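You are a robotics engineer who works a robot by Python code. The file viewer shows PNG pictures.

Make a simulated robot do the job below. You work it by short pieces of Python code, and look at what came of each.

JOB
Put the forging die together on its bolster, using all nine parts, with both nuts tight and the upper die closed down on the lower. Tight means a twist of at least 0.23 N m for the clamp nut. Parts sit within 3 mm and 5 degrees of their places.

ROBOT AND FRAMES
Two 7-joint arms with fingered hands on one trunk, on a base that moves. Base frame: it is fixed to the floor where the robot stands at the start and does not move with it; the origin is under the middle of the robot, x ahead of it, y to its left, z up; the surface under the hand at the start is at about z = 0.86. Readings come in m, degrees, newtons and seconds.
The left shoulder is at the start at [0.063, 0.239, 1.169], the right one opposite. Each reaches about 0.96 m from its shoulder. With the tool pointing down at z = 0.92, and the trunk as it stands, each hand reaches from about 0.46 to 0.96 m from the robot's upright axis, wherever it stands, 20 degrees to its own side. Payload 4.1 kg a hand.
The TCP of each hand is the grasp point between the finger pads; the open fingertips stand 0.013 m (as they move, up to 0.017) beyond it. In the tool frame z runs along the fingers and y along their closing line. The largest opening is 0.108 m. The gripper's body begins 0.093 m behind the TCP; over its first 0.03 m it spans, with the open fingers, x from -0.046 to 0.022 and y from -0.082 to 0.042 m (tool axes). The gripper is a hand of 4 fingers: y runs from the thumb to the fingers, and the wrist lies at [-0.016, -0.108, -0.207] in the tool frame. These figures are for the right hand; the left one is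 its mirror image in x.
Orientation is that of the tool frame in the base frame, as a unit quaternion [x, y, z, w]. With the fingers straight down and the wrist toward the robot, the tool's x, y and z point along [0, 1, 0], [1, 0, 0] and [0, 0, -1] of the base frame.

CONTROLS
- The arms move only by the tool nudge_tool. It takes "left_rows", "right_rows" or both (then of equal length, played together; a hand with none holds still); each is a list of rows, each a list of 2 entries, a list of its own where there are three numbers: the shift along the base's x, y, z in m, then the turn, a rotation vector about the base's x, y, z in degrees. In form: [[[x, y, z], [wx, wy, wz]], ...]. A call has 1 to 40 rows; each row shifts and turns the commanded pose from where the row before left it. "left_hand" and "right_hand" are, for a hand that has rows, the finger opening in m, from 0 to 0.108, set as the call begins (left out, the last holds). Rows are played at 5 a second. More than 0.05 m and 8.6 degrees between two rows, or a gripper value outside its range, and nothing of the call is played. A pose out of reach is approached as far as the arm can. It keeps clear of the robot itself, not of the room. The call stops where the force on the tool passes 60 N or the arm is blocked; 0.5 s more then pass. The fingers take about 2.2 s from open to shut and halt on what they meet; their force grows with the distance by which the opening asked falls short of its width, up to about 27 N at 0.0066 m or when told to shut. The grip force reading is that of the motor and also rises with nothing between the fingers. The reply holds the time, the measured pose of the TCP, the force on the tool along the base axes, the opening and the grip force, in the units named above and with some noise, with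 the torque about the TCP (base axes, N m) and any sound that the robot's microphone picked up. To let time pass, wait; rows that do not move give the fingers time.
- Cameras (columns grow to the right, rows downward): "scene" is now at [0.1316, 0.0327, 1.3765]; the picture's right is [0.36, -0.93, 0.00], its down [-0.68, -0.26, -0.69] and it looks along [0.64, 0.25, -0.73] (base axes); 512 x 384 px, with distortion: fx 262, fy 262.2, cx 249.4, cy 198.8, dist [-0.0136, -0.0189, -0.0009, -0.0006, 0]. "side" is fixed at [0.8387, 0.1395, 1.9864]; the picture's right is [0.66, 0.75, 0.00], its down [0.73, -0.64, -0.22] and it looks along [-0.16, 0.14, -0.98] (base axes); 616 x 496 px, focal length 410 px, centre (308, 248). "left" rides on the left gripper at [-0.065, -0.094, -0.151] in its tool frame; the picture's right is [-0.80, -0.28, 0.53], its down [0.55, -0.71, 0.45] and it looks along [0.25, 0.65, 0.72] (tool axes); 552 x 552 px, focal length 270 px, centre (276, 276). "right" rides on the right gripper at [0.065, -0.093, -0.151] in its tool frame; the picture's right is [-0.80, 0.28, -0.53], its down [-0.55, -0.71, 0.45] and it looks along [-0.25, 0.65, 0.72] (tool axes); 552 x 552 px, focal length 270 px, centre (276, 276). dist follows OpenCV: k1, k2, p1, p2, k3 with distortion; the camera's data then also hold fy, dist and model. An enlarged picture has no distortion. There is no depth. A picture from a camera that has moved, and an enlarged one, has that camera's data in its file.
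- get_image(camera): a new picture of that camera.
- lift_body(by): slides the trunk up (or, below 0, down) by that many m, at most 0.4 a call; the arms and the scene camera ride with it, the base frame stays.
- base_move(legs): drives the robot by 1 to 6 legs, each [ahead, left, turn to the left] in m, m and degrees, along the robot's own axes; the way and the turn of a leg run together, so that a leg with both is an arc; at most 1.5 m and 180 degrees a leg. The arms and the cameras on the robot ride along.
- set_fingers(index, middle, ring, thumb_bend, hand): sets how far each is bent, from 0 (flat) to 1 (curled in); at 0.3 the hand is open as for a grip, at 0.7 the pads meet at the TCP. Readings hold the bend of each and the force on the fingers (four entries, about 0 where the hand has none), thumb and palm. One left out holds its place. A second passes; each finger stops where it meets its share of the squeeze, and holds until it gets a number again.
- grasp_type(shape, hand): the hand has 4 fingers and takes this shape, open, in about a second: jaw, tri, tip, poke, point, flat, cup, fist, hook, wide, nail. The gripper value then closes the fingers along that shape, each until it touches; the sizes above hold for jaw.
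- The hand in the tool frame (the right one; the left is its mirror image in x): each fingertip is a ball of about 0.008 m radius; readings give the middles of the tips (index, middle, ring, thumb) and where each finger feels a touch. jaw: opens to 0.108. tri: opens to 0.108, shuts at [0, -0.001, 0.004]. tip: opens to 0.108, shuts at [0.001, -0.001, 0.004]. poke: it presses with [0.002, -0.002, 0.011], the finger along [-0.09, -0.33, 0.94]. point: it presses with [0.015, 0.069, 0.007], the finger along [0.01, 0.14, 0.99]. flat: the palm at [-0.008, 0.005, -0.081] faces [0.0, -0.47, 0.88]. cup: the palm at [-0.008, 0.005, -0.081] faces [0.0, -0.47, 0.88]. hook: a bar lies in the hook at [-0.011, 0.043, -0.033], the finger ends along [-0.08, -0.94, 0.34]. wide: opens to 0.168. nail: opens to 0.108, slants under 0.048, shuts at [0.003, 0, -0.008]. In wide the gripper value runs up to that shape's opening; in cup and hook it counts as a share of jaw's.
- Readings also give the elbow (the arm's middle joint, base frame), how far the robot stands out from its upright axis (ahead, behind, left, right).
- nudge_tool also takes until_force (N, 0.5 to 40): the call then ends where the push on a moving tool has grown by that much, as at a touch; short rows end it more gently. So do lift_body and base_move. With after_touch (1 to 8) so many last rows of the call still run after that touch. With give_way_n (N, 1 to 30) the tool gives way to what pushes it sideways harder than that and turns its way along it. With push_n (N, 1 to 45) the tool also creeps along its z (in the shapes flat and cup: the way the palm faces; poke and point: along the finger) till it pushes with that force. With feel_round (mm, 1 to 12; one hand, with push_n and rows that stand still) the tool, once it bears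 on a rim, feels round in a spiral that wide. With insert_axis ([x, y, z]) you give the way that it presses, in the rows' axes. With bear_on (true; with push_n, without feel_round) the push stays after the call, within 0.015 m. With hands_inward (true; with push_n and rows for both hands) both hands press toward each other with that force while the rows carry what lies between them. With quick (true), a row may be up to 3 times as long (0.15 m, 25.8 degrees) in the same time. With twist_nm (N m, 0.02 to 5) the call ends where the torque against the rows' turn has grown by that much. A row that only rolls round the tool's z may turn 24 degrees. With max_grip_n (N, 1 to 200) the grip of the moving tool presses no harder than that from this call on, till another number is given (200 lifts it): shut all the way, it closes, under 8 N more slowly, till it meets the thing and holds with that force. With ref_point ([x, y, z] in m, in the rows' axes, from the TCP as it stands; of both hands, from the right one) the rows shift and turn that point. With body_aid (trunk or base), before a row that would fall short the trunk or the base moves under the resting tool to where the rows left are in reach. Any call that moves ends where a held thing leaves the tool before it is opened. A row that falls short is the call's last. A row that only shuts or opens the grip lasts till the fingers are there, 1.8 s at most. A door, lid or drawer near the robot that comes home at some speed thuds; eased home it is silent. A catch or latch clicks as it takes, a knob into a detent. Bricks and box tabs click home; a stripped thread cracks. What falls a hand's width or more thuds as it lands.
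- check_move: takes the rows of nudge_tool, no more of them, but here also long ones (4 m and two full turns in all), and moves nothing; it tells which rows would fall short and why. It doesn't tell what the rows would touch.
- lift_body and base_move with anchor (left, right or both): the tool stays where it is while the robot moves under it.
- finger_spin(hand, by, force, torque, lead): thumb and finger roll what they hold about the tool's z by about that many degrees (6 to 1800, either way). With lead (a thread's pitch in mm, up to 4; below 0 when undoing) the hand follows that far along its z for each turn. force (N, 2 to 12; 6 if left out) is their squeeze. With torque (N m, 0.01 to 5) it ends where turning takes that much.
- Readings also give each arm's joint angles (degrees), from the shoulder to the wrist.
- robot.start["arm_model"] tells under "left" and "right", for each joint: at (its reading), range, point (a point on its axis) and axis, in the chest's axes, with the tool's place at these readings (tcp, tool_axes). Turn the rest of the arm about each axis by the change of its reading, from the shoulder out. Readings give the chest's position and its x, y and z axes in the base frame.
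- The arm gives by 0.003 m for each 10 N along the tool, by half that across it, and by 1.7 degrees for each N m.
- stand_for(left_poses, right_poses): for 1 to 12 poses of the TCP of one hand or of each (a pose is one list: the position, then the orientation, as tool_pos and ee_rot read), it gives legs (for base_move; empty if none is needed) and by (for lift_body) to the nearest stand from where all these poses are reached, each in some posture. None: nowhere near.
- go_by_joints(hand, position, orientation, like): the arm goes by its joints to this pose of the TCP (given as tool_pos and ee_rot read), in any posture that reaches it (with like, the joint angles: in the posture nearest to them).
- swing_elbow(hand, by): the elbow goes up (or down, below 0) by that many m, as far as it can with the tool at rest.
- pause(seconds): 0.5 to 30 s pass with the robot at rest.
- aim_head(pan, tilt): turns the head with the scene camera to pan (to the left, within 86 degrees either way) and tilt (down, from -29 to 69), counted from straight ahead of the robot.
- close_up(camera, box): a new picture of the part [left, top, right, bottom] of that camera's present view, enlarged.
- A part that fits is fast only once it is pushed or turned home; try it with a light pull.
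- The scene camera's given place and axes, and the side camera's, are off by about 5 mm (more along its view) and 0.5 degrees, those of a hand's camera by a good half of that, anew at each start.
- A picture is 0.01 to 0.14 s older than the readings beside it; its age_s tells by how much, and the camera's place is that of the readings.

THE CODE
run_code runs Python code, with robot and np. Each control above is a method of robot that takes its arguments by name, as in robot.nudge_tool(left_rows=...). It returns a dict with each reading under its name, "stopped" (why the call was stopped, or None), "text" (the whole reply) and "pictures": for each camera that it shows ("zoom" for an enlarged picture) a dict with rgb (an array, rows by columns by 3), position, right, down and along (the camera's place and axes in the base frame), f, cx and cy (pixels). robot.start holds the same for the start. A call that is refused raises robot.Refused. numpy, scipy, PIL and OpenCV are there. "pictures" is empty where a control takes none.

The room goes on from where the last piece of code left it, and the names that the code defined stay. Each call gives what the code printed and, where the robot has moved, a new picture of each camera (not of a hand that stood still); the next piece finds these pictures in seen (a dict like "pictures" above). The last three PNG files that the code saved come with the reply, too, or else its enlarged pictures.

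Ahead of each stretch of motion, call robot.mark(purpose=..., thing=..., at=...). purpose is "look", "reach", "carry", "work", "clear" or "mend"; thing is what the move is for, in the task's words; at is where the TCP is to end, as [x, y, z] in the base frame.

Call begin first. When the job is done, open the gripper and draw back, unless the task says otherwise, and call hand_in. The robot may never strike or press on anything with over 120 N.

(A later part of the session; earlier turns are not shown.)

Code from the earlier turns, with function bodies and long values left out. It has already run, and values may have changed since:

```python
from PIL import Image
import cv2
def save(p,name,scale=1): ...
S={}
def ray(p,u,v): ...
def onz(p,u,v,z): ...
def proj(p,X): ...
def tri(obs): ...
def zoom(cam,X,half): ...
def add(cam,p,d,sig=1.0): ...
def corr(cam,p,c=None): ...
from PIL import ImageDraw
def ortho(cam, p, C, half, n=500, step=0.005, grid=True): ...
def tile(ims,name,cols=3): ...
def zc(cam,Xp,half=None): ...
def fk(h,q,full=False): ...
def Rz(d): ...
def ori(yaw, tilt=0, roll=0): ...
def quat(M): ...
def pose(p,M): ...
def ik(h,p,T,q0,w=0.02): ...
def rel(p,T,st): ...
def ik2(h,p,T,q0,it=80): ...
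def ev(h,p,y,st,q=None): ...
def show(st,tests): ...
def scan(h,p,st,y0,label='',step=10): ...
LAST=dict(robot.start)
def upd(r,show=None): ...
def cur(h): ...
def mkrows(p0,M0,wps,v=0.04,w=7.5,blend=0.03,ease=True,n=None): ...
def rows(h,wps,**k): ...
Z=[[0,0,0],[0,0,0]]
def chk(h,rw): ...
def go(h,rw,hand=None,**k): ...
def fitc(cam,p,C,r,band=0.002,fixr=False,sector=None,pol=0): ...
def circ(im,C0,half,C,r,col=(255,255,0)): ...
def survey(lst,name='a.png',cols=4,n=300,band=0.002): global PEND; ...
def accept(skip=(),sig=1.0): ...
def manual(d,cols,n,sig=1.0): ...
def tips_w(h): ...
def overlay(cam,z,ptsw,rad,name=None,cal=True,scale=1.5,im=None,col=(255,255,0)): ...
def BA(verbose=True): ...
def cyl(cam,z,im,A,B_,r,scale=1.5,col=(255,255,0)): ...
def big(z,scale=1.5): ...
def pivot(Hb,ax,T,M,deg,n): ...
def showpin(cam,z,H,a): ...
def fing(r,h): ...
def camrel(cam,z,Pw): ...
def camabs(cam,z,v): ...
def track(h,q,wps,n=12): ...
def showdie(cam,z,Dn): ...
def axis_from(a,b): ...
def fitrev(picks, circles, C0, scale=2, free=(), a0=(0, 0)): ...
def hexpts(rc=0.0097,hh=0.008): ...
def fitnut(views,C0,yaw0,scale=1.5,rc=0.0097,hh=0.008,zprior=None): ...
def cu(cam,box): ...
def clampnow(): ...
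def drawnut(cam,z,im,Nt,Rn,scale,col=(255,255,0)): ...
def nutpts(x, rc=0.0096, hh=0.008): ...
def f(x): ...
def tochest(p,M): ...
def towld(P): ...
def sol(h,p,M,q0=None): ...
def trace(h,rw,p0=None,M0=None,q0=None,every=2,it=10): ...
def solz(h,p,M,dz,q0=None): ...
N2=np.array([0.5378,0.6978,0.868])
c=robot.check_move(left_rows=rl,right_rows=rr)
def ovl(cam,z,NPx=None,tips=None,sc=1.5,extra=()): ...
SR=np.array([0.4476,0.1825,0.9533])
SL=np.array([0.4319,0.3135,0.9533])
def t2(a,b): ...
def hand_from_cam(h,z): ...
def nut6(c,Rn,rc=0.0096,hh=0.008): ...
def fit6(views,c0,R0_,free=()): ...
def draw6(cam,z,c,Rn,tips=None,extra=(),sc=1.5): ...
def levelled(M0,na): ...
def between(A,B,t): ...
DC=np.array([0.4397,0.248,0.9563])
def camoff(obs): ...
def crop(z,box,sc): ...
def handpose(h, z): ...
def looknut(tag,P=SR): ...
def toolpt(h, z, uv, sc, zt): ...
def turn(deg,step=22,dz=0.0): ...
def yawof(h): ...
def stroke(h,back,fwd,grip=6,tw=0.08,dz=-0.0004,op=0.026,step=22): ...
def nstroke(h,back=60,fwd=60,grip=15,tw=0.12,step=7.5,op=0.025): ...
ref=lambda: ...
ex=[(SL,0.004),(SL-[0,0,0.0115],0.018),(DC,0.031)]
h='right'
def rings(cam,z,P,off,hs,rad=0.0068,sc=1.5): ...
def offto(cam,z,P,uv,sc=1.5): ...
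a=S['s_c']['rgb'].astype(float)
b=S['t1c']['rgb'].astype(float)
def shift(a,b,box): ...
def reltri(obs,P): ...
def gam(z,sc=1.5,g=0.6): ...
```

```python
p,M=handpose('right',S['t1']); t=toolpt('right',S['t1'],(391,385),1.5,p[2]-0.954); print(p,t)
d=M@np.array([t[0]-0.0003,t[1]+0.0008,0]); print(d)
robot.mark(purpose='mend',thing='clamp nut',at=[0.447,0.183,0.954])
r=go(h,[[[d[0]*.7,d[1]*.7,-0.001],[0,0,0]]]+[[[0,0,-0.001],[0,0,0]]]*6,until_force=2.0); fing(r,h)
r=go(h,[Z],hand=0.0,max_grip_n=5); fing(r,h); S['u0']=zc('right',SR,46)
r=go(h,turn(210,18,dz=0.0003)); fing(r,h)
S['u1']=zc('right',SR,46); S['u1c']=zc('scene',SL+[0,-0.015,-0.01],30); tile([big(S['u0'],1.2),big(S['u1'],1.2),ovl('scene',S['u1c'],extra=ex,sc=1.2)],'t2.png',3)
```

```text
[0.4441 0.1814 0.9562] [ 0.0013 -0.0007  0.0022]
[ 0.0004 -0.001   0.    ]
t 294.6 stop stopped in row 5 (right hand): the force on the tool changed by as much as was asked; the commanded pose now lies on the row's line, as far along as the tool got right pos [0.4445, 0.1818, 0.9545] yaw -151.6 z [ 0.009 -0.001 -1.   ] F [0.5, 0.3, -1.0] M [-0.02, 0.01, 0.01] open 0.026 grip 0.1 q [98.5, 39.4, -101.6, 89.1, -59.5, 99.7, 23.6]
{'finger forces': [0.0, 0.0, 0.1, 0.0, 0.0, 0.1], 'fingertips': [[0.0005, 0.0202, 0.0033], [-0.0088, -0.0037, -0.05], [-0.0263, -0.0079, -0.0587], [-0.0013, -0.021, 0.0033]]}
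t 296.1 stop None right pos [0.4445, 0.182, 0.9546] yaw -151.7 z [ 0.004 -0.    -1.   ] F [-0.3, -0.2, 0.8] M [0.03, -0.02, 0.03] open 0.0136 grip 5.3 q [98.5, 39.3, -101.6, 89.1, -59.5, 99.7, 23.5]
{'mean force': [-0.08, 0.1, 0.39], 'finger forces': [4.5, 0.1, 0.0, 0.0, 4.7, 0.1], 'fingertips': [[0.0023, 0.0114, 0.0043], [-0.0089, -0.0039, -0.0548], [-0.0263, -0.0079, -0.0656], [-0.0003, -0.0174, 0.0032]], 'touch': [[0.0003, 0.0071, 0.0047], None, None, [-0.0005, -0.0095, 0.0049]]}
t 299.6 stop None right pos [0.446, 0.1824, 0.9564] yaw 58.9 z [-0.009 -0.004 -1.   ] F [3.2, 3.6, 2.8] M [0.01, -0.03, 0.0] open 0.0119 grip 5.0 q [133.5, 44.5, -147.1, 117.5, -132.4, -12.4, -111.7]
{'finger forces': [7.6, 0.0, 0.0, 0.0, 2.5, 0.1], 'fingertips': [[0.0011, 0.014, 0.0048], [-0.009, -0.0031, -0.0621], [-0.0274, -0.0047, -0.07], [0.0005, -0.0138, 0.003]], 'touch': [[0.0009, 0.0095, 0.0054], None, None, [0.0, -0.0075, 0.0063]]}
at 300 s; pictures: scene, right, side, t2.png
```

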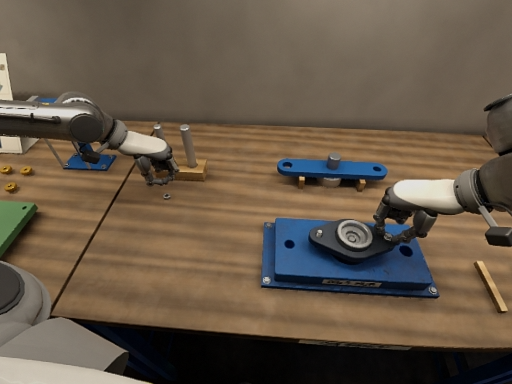

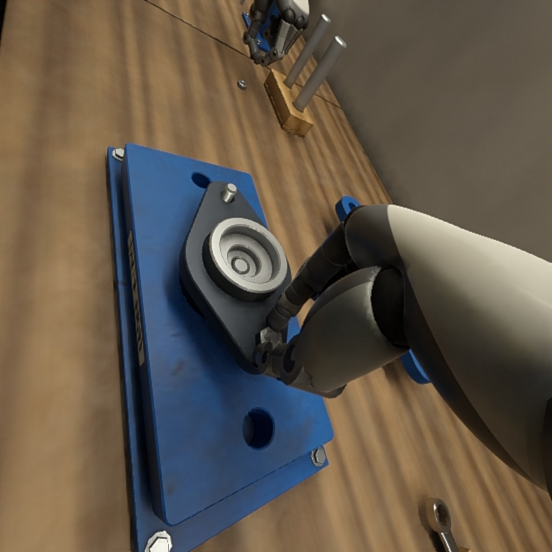

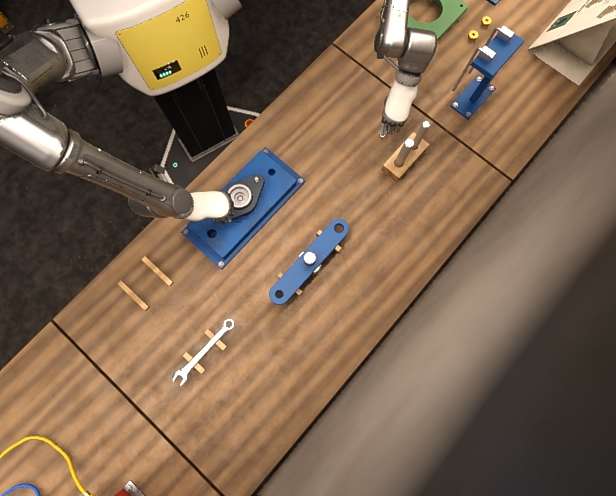

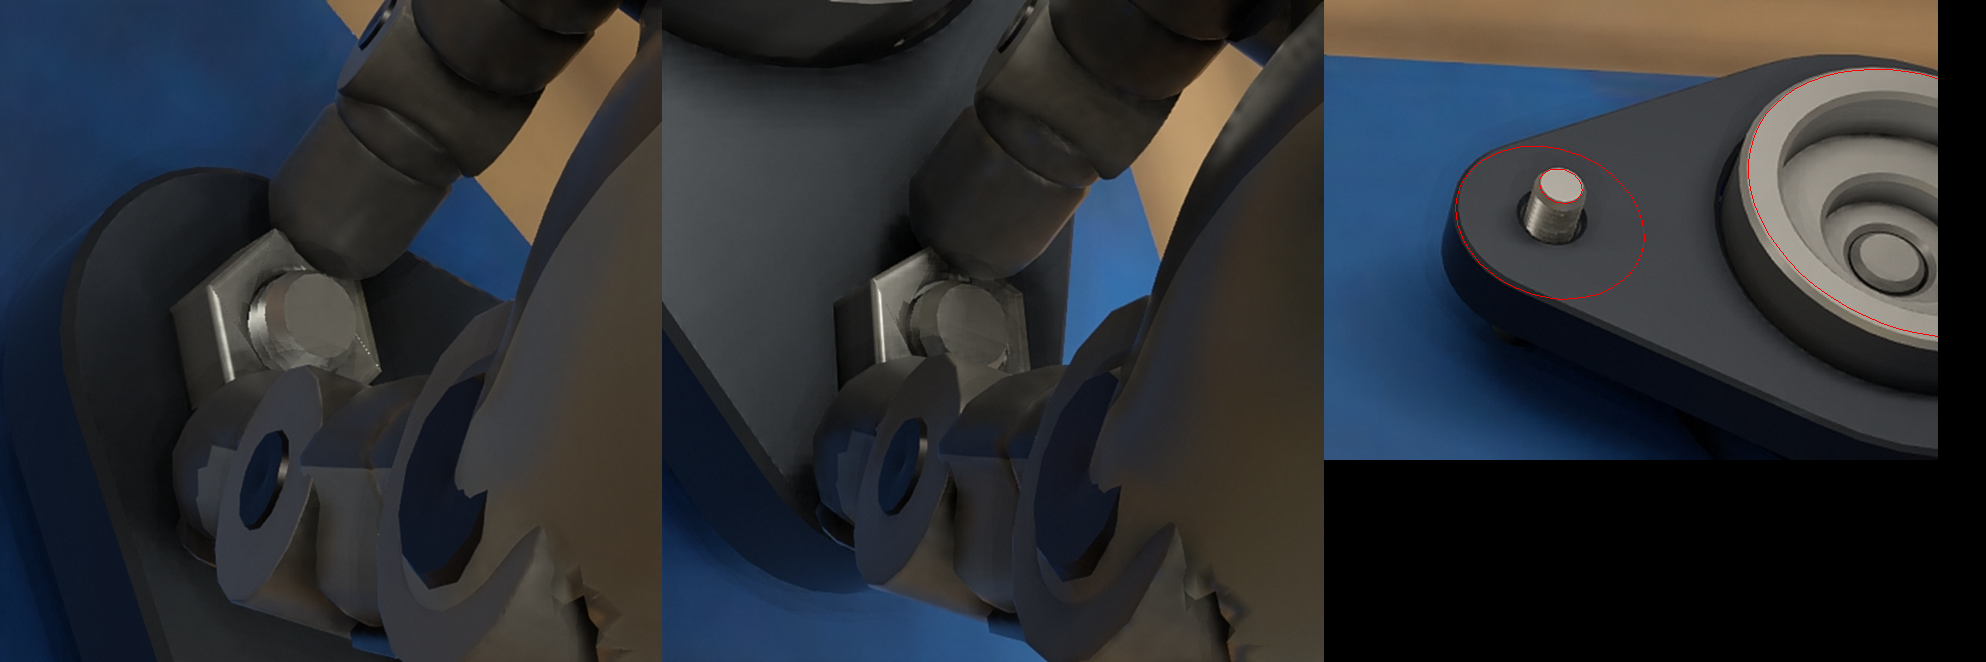

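```python
S['u_L']=zc('right',SL,30); S['u_s']=zc('side',SL,16); S['u_c']=zc('scene',SL,14)
ims=[]
for cam,k in(('right','u_L'),('scene','u_c'),('side','u_s')):
    z=dict(S[k]); z['rgb']=(255*(z['rgb']/255.)**0.6).astype(np.uint8); ims.append(rings(cam,z,SL,np.zeros(3),(0.0115,),sc=1.2))
tile(ims,'t1.png',3)
```

```text
at 300 s; pictures: none, as the robot has not moved
```

View t1.png

```text
The path t1.png is not an absolute path, it should start with `/`. Maybe you meant /t1.png?
```

```python
import os; print(os.getcwd()); tile(ims,'v1.png',3); print([i.size for i in ims])
```

```text
/workdir/runs/start0
[(662, 662), (614, 460), (739, 595)]
at 300 s; pictures: none, as the robot has not moved
```

```python
tile(ims,'v2.png',2)
```

```text
at 300 s; pictures: v2.png
```

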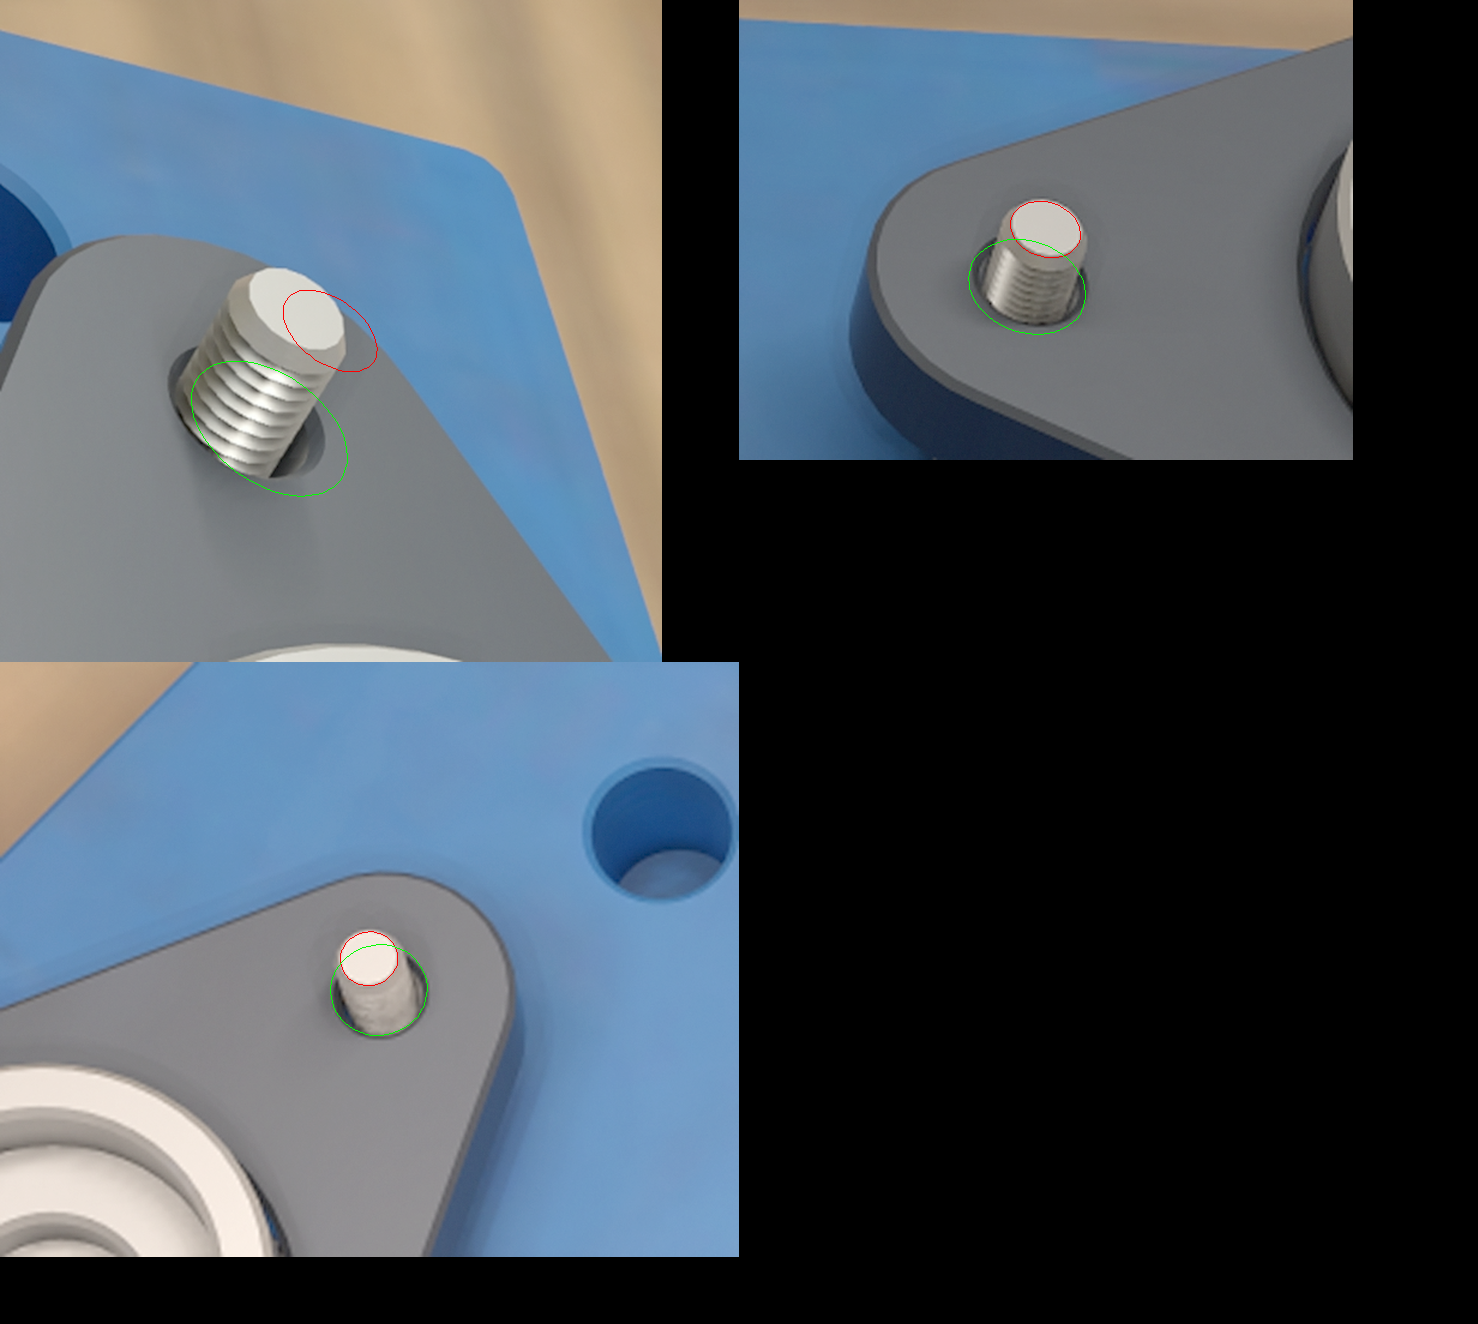

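```python
reltri([('right',S['u_L'],(297,309),(247,411),1.2),('scene',S['u_c'],(307,228),(289,279),1.2),('side',S['u_s'],(369,296),(379,331),1.2)],SL)
S['w_l']=zc('left',N2,30); S['w_c']=zc('scene',N2,14); S['w_r']=zc('right',N2,14)
tile([big(S['w_l']),big(S['w_c'])],'v2.png',2)
```

```text
[  0.66  -0.21 -11.29] [np.float64(0.09), np.float64(0.24), np.float64(0.2)]
at 300 s; pictures: v2.png
```

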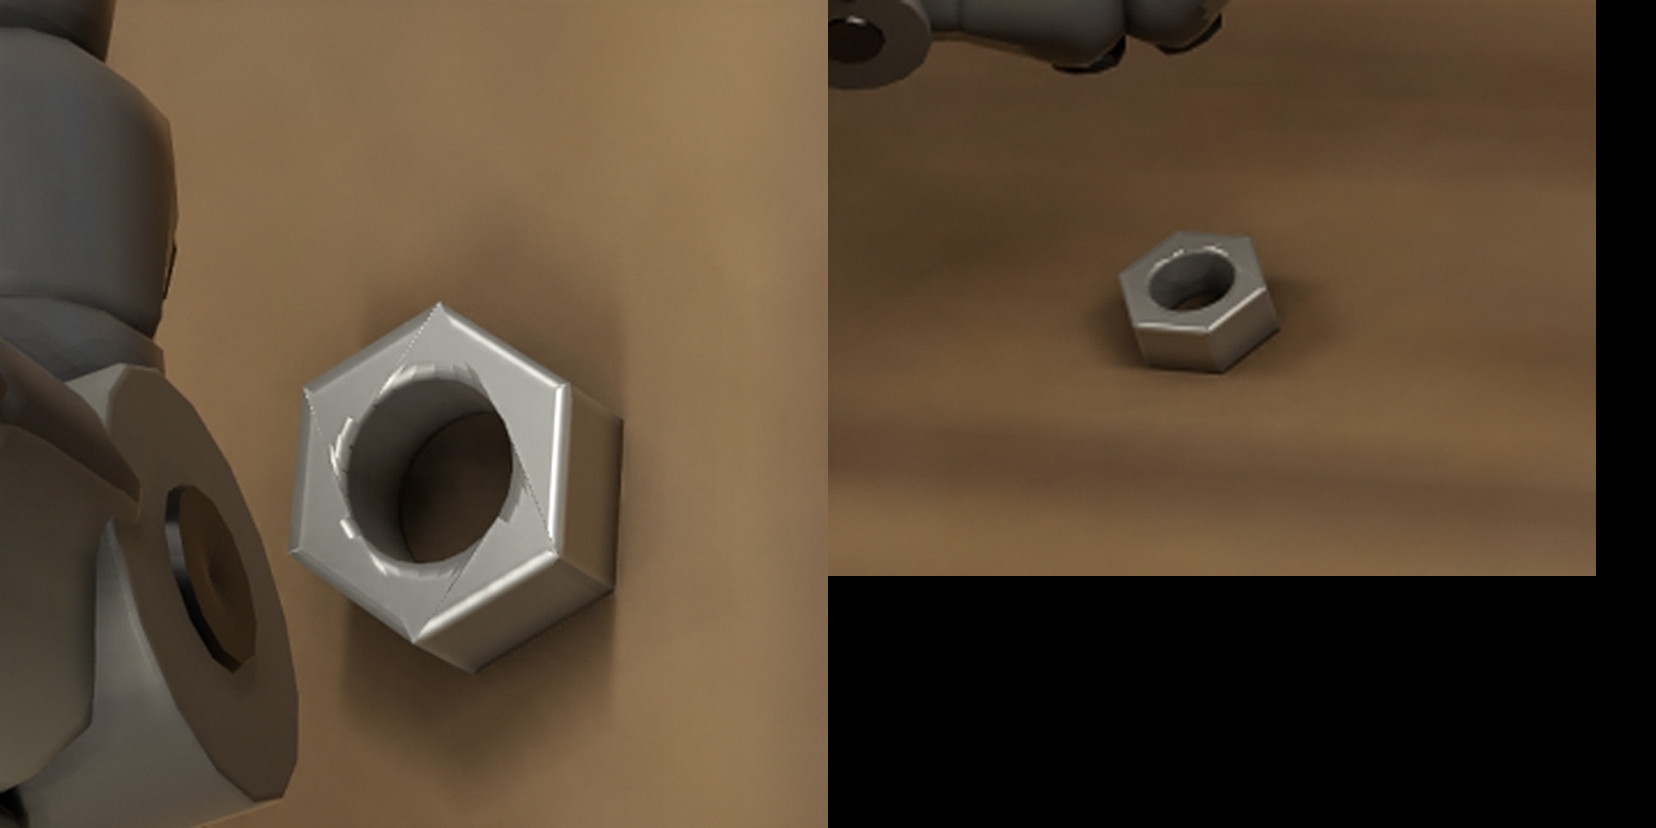

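```python
ql=corr('left',S['w_l'])
tp=[(440,301),(565,383),(556,552),(414,642),(289,551),(304,388)]
W=np.array([onz(ql,u/1.5,v/1.5,0.868) for u,v in tp]); C=W.mean(0); print(C,np.linalg.norm(W-C,axis=1),np.degrees(np.arctan2(W[:,1]-C[1],W[:,0]-C[0])))
qc=corr('scene',S['w_c']); print(onz(qc,(1192-828)/1.5,281/1.5,0.868))
R0n=Rz(np.degrees(np.arctan2(W[0,1]-C[1],W[0,0]-C[0])))
c6,Rn6=fit6([('left',S['w_l'],{'o0':tp[0],'o5':tp[1],'o4':tp[2],'o3':tp[3],'o2':tp[4],'o1':tp[5],'i5':(624,419),'i4':(615,590),'i3':(473,673)})],C-[0,0,0.004],R0n)
print(handpose('left',S['w_l']), cur('left')[0], LAST['left_fingertips'])
print(tri([(ql,*(np.mean(tp,0)/1.5)),(qc,(1192-828)/1.5,281/1.5)]))
S['w_t']=zc('left',cur('left')[0],46); ovl('left',S['w_t'],tips=tips_w('left')[[0,3]]).save('v2.png')
```

```text
[0.5365 0.7008 0.868 ] [0.0098 0.0096 0.0096 0.0098 0.0097 0.0096] [ -85.3963 -144.9459  155.5759   95.3109   34.8295  -24.5131]
[0.5385 0.701  0.868 ]
c [0.5353 0.7014 0.8664] axis [ 0.0076 -0.0029  1.    ] corner0 [ 0.0883 -0.9961 -0.0036] off [] rms 0.07
(array([0.5374, 0.6989, 0.9115]), array([[ 0.8325,  0.554 , -0.0054],
       [ 0.554 , -0.8325, -0.0075],
       [-0.0087,  0.0032, -1.    ]])) [0.5388 0.6988 0.9129] [[-0.0026, 0.0061, -0.0075], [0.009, -0.0022, -0.0606], [0.0273, -0.0053, -0.0687], [-0.0029, -0.0049, -0.009]]
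(array([0.537 , 0.7007, 0.8685]), [0.8, 0.8])
at 300 s; pictures: v2.png
```

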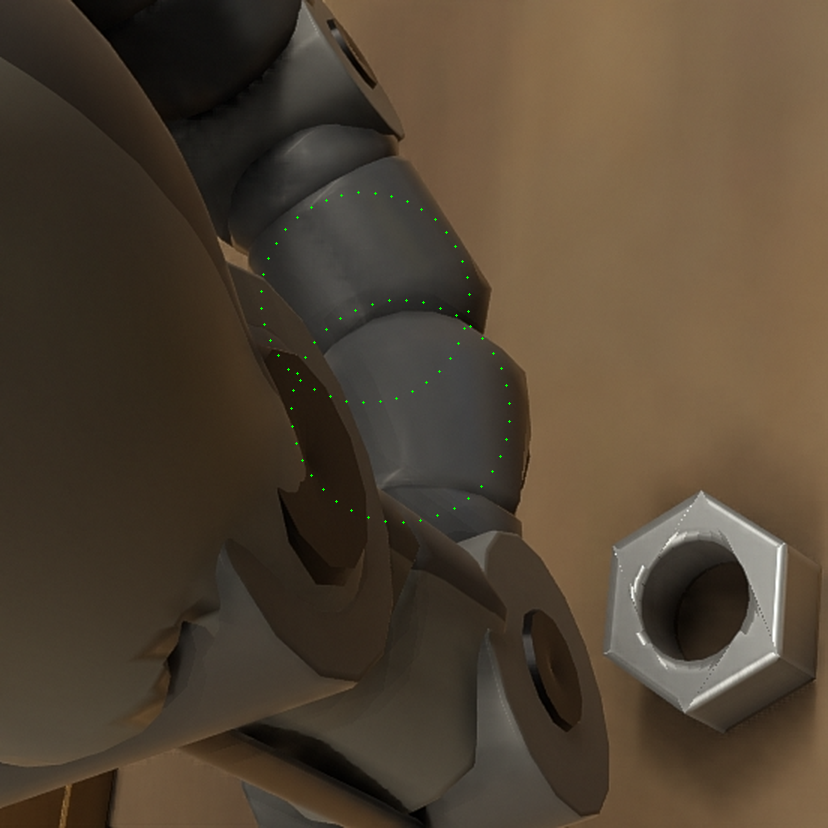

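```python
pl_,Ml=cur('left'); M2=ori(-55,2.5)
T2=pl_+np.array([0.0004,0.0031,0]); T2[2]=0.8665
rl=[Z]*2+rows('left',[(T2,M2)],v=0.012)
pr_,Mr=cur('right')
rr=[Z,Z]+rows('right',[(pr_+[0,0,0.025],ori(55)),((0.452,0.10,1.0),ori(20))],blend=0.015)
n=max(len(rl),len(rr))+1; rl+=[Z]*(n-len(rl)); rr+=[Z]*(n-len(rr))
c=robot.check_move(left_rows=rl,right_rows=rr); print(c['text'].split('\n')[0]); assert 'every row' in c['text']
robot.mark(purpose='reach',thing='second clamp nut',at=T2.tolist())
r=upd(robot.nudge_tool(left_rows=rl,right_rows=rr,left_hand=0.027,right_hand=0.027),'left'); upd(r,'right'); fing(r,'left')
N2=np.array([0.5365,0.7008,0.864])
S['x_l']=zc('left',N2,46); S['x_c']=zc('scene',N2,20); S['x_s']=zc('side',N2,20)
tile([big(S['x_l']),big(S['x_c']),big(S['x_s'])],'v2.png',2)
```

```text
right hand would fall short: row 7, 8, 9, 10 (row 7: joint 3, 5 at its end (1 is at the shoulder); short by 0.014 m and 6.0 degrees; another posture of the arm reaches the last pose; with body_aid the robot looks for a place from which the rows are in reach)
Traceback (most recent call last):
  File "code140", line 7, in <module>
    c=robot.check_move(left_rows=rl,right_rows=rr); print(c['text'].split('\n')[0]); assert 'every row' in c['text']
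                                                                                            ^^^^^^^^^^^^^^^^^^^^^^^^
AssertionError
at 300 s; pictures: scene, side
```

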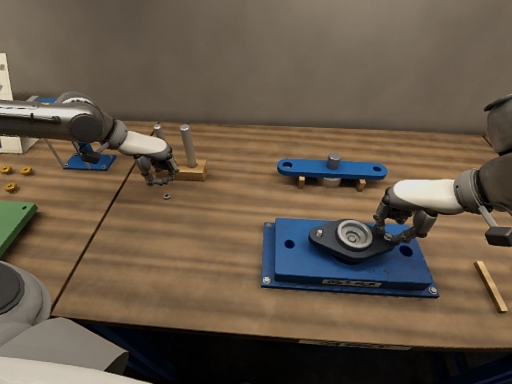

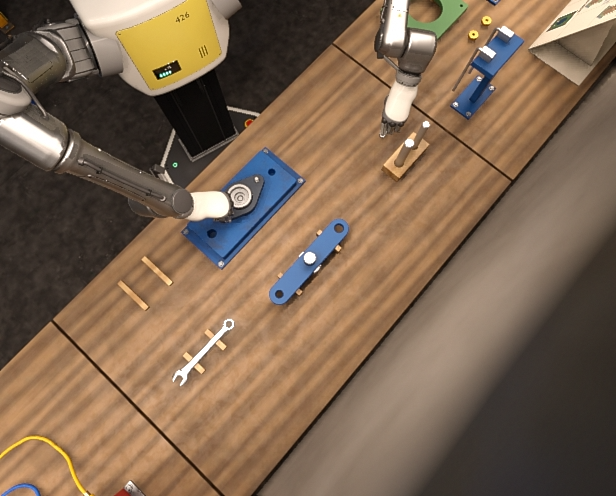

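```python
rl=[Z]*2+rows('left',[(T2,M2)],v=0.012)
ok=None
for wp in ([(pr_+[0,0,0.012],ori(35)),(pr_+[0,-0.005,0.03],ori(10)),((0.452,0.10,1.0),ori(0))],
           [(pr_+[0,0,0.003],ori(25)),(pr_+[0,-0.005,0.03],ori(0)),((0.452,0.10,1.0),ori(-10))]):
    rr=[Z,Z]+rows('right',wp,blend=0.01)
    c=robot.check_move(right_rows=rr); print(c['text'].split('\n')[0])
    if 'every row' in c['text']: ok=rr; break
assert ok
n=max(len(rl),len(rr))+1; rl+=[Z]*(n-len(rl)); rr+=[Z]*(n-len(rr))
robot.mark(purpose='reach',thing='second clamp nut',at=T2.tolist())
r=upd(robot.nudge_tool(left_rows=rl,right_rows=rr,left_hand=0.027,right_hand=0.027),'left'); upd(r,'right'); fing(r,'left')
N2=np.array([0.5365,0.7008,0.864])
S['x_l']=zc('left',N2,46); S['x_c']=zc('scene',N2,20); S['x_s']=zc('side',N2,20)
tile([big(S['x_l']),big(S['x_c']),big(S['x_s'])],'v2.png',2)
```

```text
every row is in reach
t 304.1 stop None left pos [0.5379, 0.7008, 0.8658] yaw -54.8 z [ 0.02  -0.031 -0.999] F [0.3, 0.5, -0.6] M [0.0, 0.01, -0.02] open 0.0273 grip 0.1 q [44.0, 100.3, -69.6, 125.3, 95.3, -22.3, -14.9]
t 304.1 stop None right pos [0.4515, 0.0992, 0.9964] yaw -0.5 z [-0.004 -0.001 -1.   ] F [0.5, 0.4, -0.6] M [-0.01, 0.01, 0.02] open 0.0267 grip 0.1 q [125.3, 69.3, -125.5, 127.6, -114.6, 43.2, -95.3]
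{'finger forces': [0.0, 0.1, 0.0, 0.0, 0.1, 0.0], 'fingertips': [[-0.0017, 0.021, -0.0086], [0.0092, -0.005, -0.0512], [0.0275, -0.0069, -0.0597], [-0.0009, -0.0222, -0.0091]]}
at 304 s; pictures: scene, right, left, side, v2.png
```

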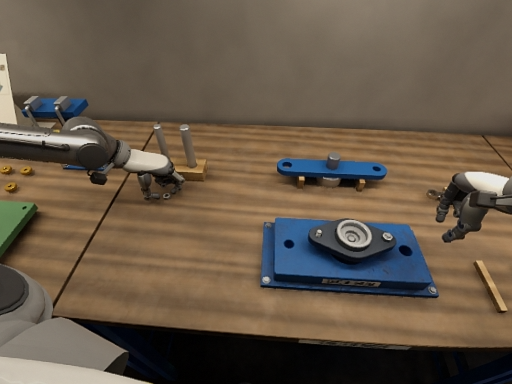

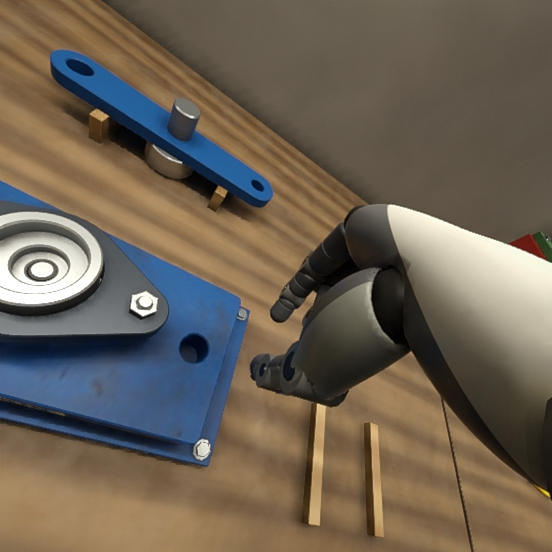

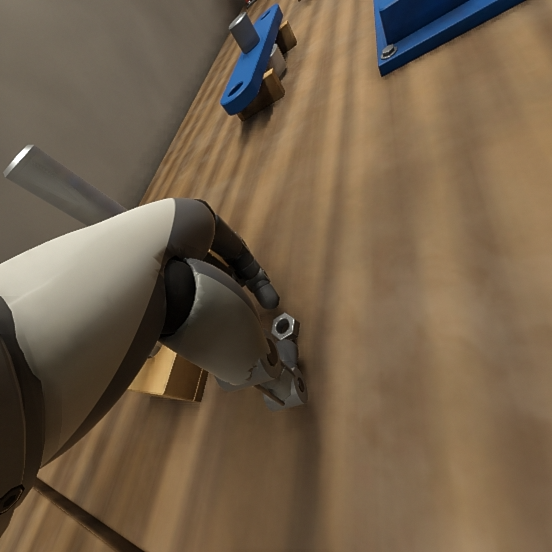

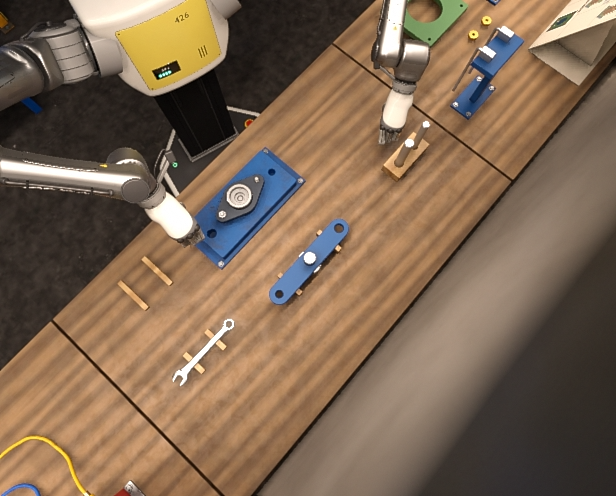

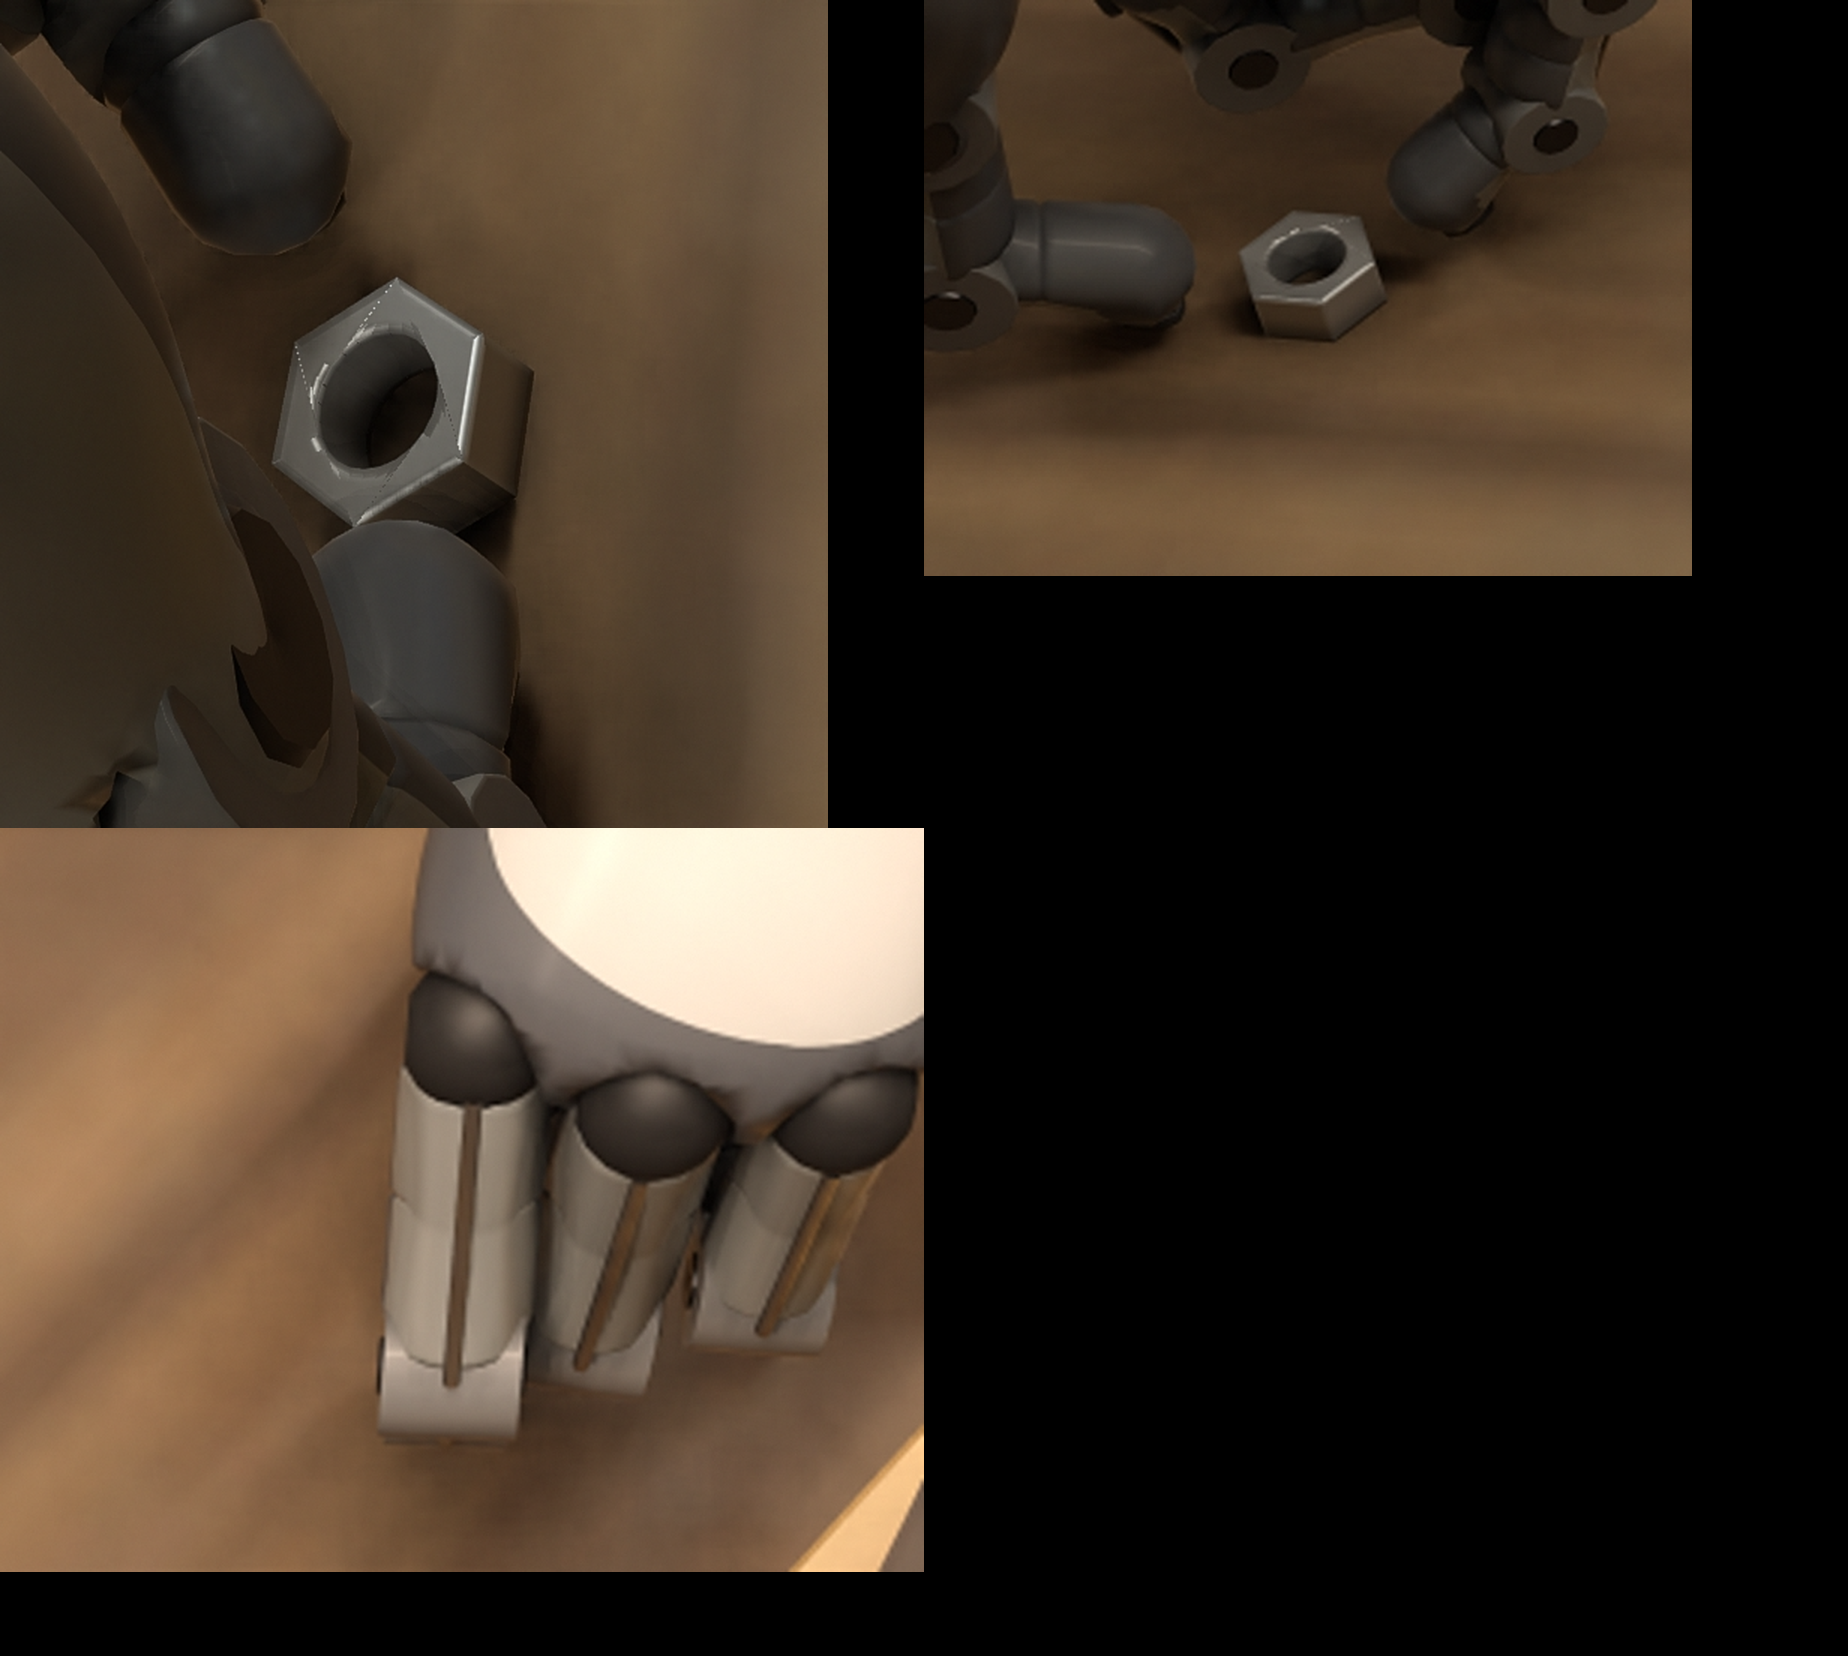

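```python
ql=corr('left',S['x_l']); p,M=handpose('left',S['x_l'])
Cn=onz(ql,377.5/1.5,400.3/1.5,0.868); t=M.T@(Cn-p); print(Cn,p,t)
qc=corr('scene',S['x_c']); print('scene: nut',onz(qc,(1307-924)/1.5,256/1.5,0.868))
tw=p+np.array(LAST['left_fingertips'])[[0,3]]@M.T; print(tw, proj(qc,tw)*1.5+[924,0], proj(ql,tw)*1.5)
tile([ovl('left',S['x_l'],tips=tw),ovl('scene',S['x_c'],tips=tw)],'v2.png',2)
```

```text
[0.5372 0.7012 0.868 ] [0.5379 0.7019 0.8658] [-0.0009  0.0003 -0.0021]
scene: nut [0.5388 0.701  0.868 ]
[[0.5485 0.684  0.8753]
 [0.5242 0.7198 0.8741]] [[1436.9583  187.7956]
 [1125.0911  282.194 ]] [[263.7274 152.1944]
 [424.1823 644.6839]]
at 304 s; pictures: v2.png
```

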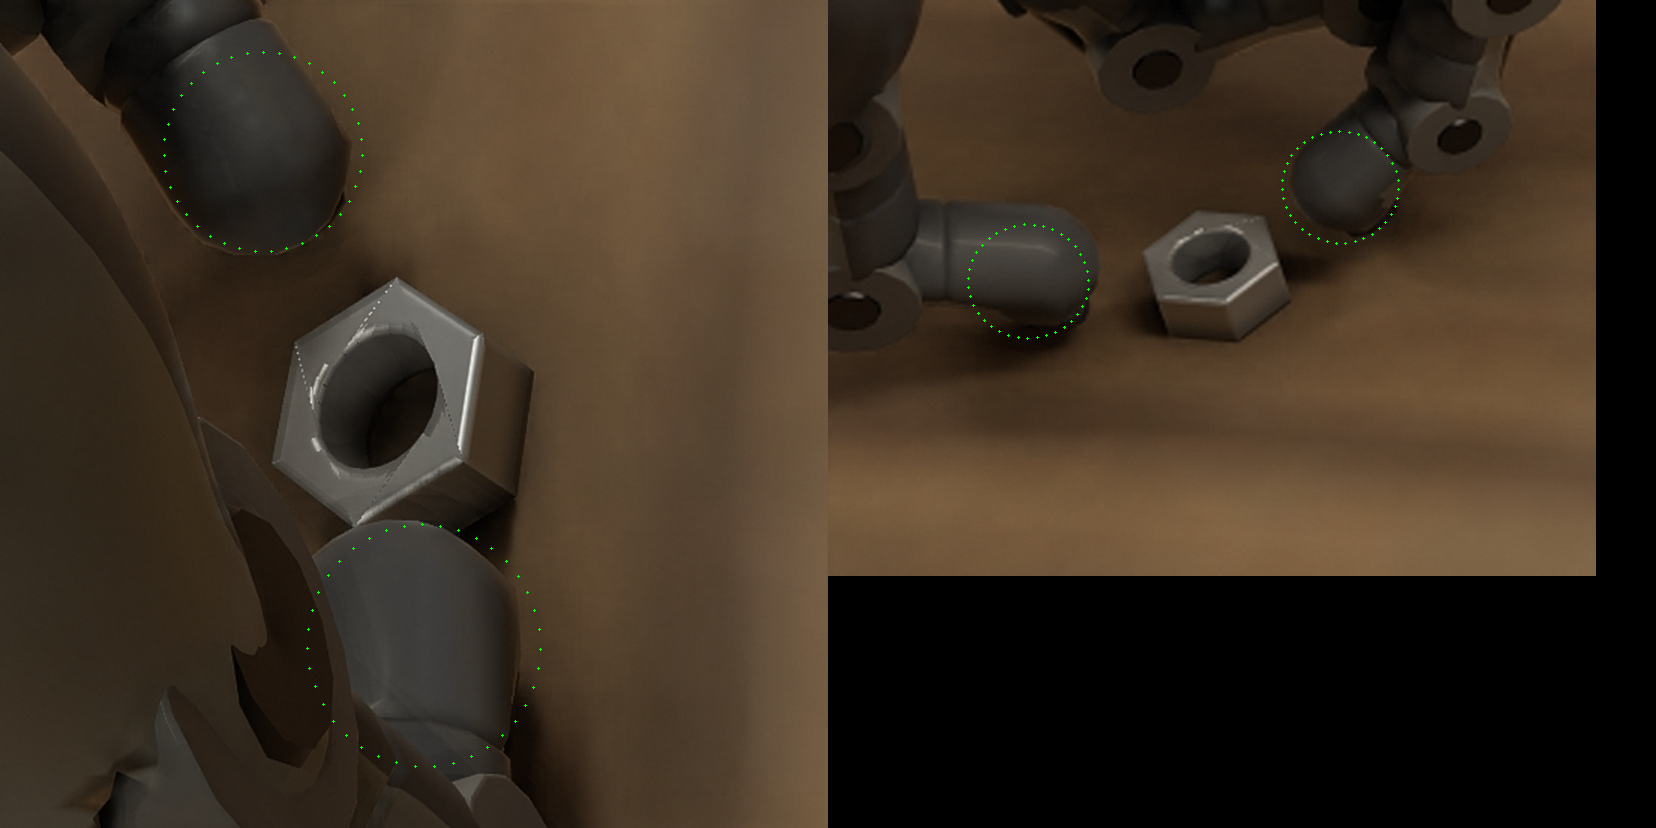

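```python
robot.mark(purpose='reach',thing='second clamp nut',at=[0.5379,0.7019,0.860])
r=go('left',[[[0,0,-0.002],[0,0,0]]]*2+[Z]*4,push_n=6); fing(r,'left')
S['y_c']=zc('scene',N2+[-0.004,0.006,0],22); gam(S['y_c'],2.5).save('v2.png')
```

```text
t 305.7 stop None left pos [0.5377, 0.7021, 0.8601] yaw -54.8 z [ 0.02  -0.029 -0.999] F [-1.3, 1.5, 7.1] M [0.04, 0.09, 0.03] open 0.0261 grip 0.0 q [43.5, 99.6, -69.8, 124.8, 94.2, -22.0, -14.4]
{'mean force': [0.15, 0.92, 7.44], 'finger forces': [1.2, 0.2, 0.0, 0.0, 6.6, 0.0], 'fingertips': [[-0.0006, 0.0206, -0.007], [0.0092, -0.005, -0.0512], [0.0275, -0.0069, -0.0597], [-0.0009, -0.0222, -0.0091]], 'touch': [[-0.0053, 0.0181, 0.0007], None, None, [-0.0052, -0.0174, -0.0006]]}
at 306 s; pictures: scene, left, side, v2.png
```

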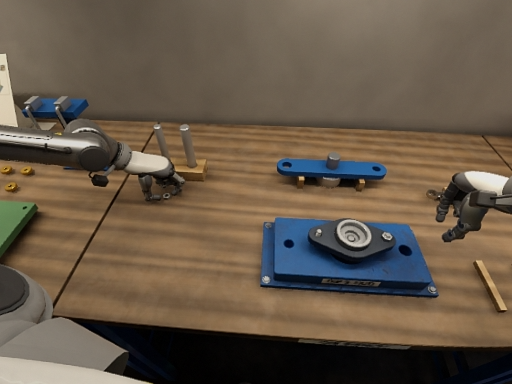

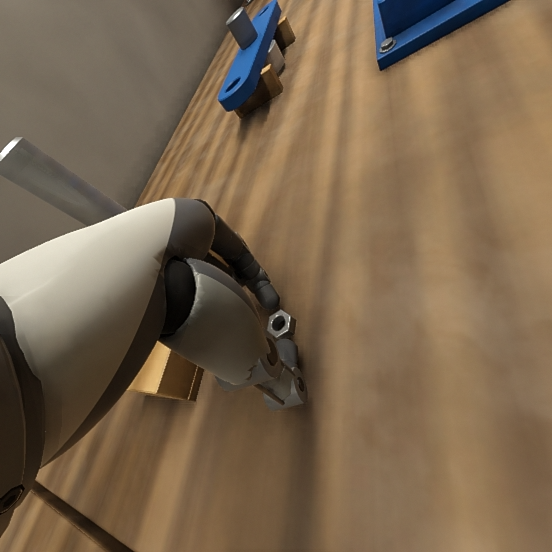

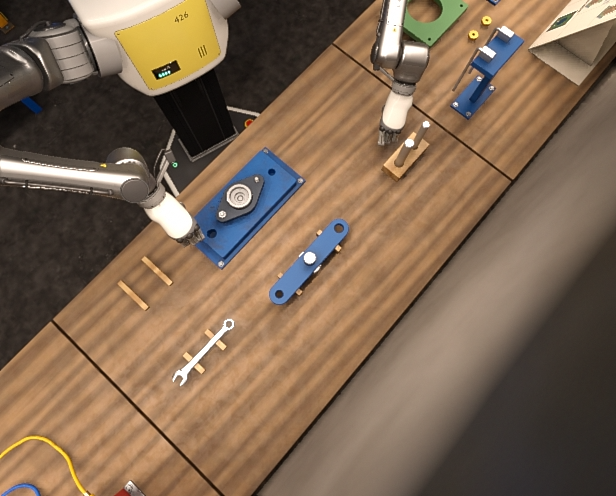

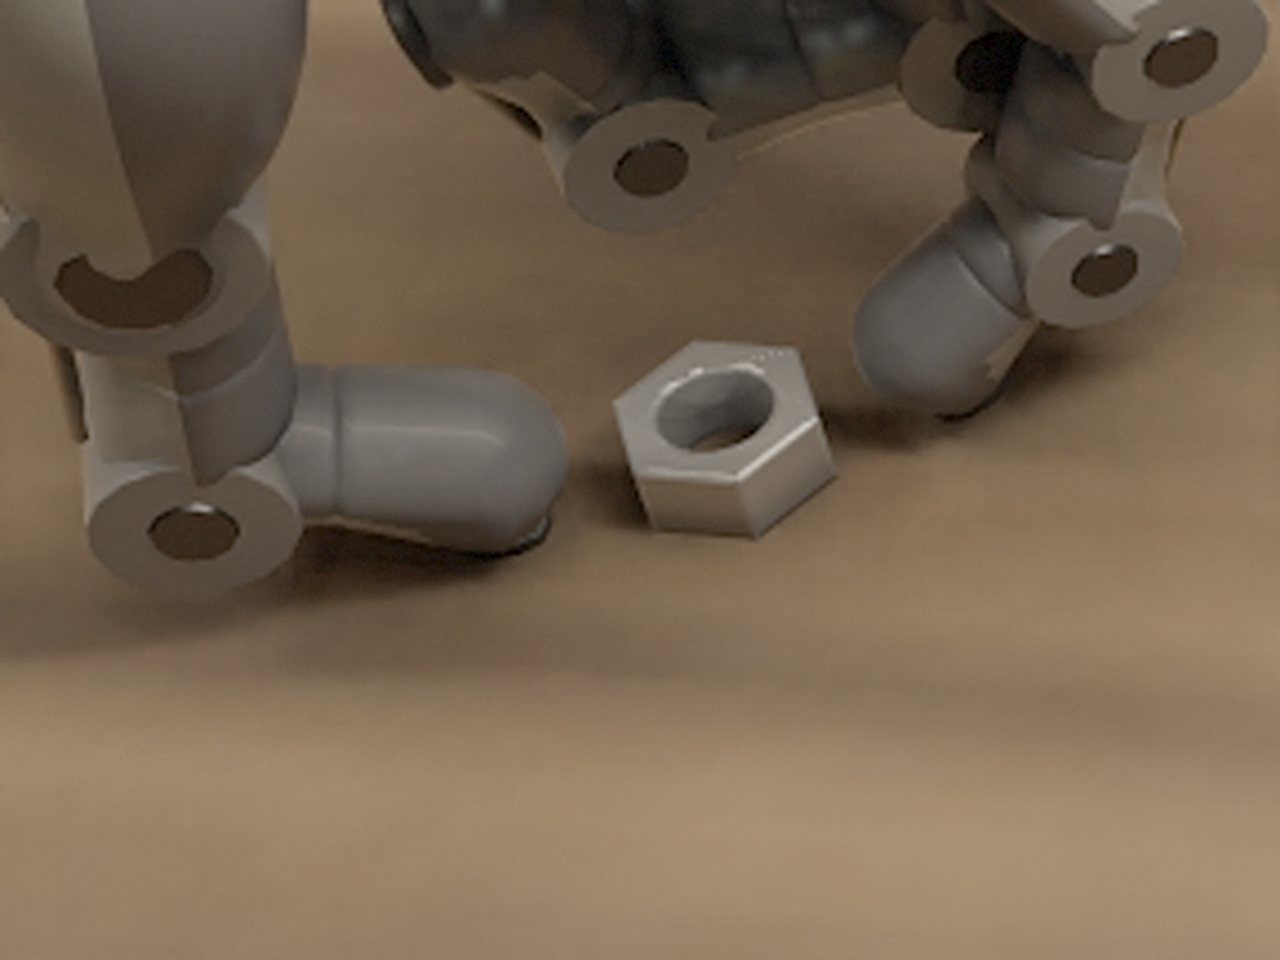

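```python
robot.mark(purpose='reach',thing='second clamp nut',at=[0.5379,0.7019,0.860])
r=go('left',[Z]*4,hand=0.0,max_grip_n=6,push_n=4); fing(r,'left')
S['z_c']=zc('scene',N2+[-0.002,0.003,0],18); S['z_l']=zc('left',N2,46); tile([gam(S['z_l']),gam(S['z_c'],2)],'v2.png',2)
```

```text
t 307.0 stop None left pos [0.5389, 0.7019, 0.8596] yaw -54.8 z [ 0.02  -0.031 -0.999] F [0.1, 0.8, 4.8] M [-0.03, 0.01, 0.0] open 0.015 grip 6.2 q [43.3, 99.7, -69.8, 124.9, 94.2, -21.8, -14.6]
{'mean force': [0.64, 0.0, 4.0], 'finger forces': [6.4, 0.0, 0.0, 0.1, 6.1, 0.0], 'fingertips': [[-0.0031, 0.0138, -0.008], [0.0091, -0.0041, -0.0535], [0.0271, -0.0066, -0.0631], [-0.0011, -0.015, -0.0091]], 'touch': [[-0.0026, 0.0086, -0.0066], None, None, [-0.0007, -0.0093, -0.0068]]}
at 307 s; pictures: scene, left, side
```

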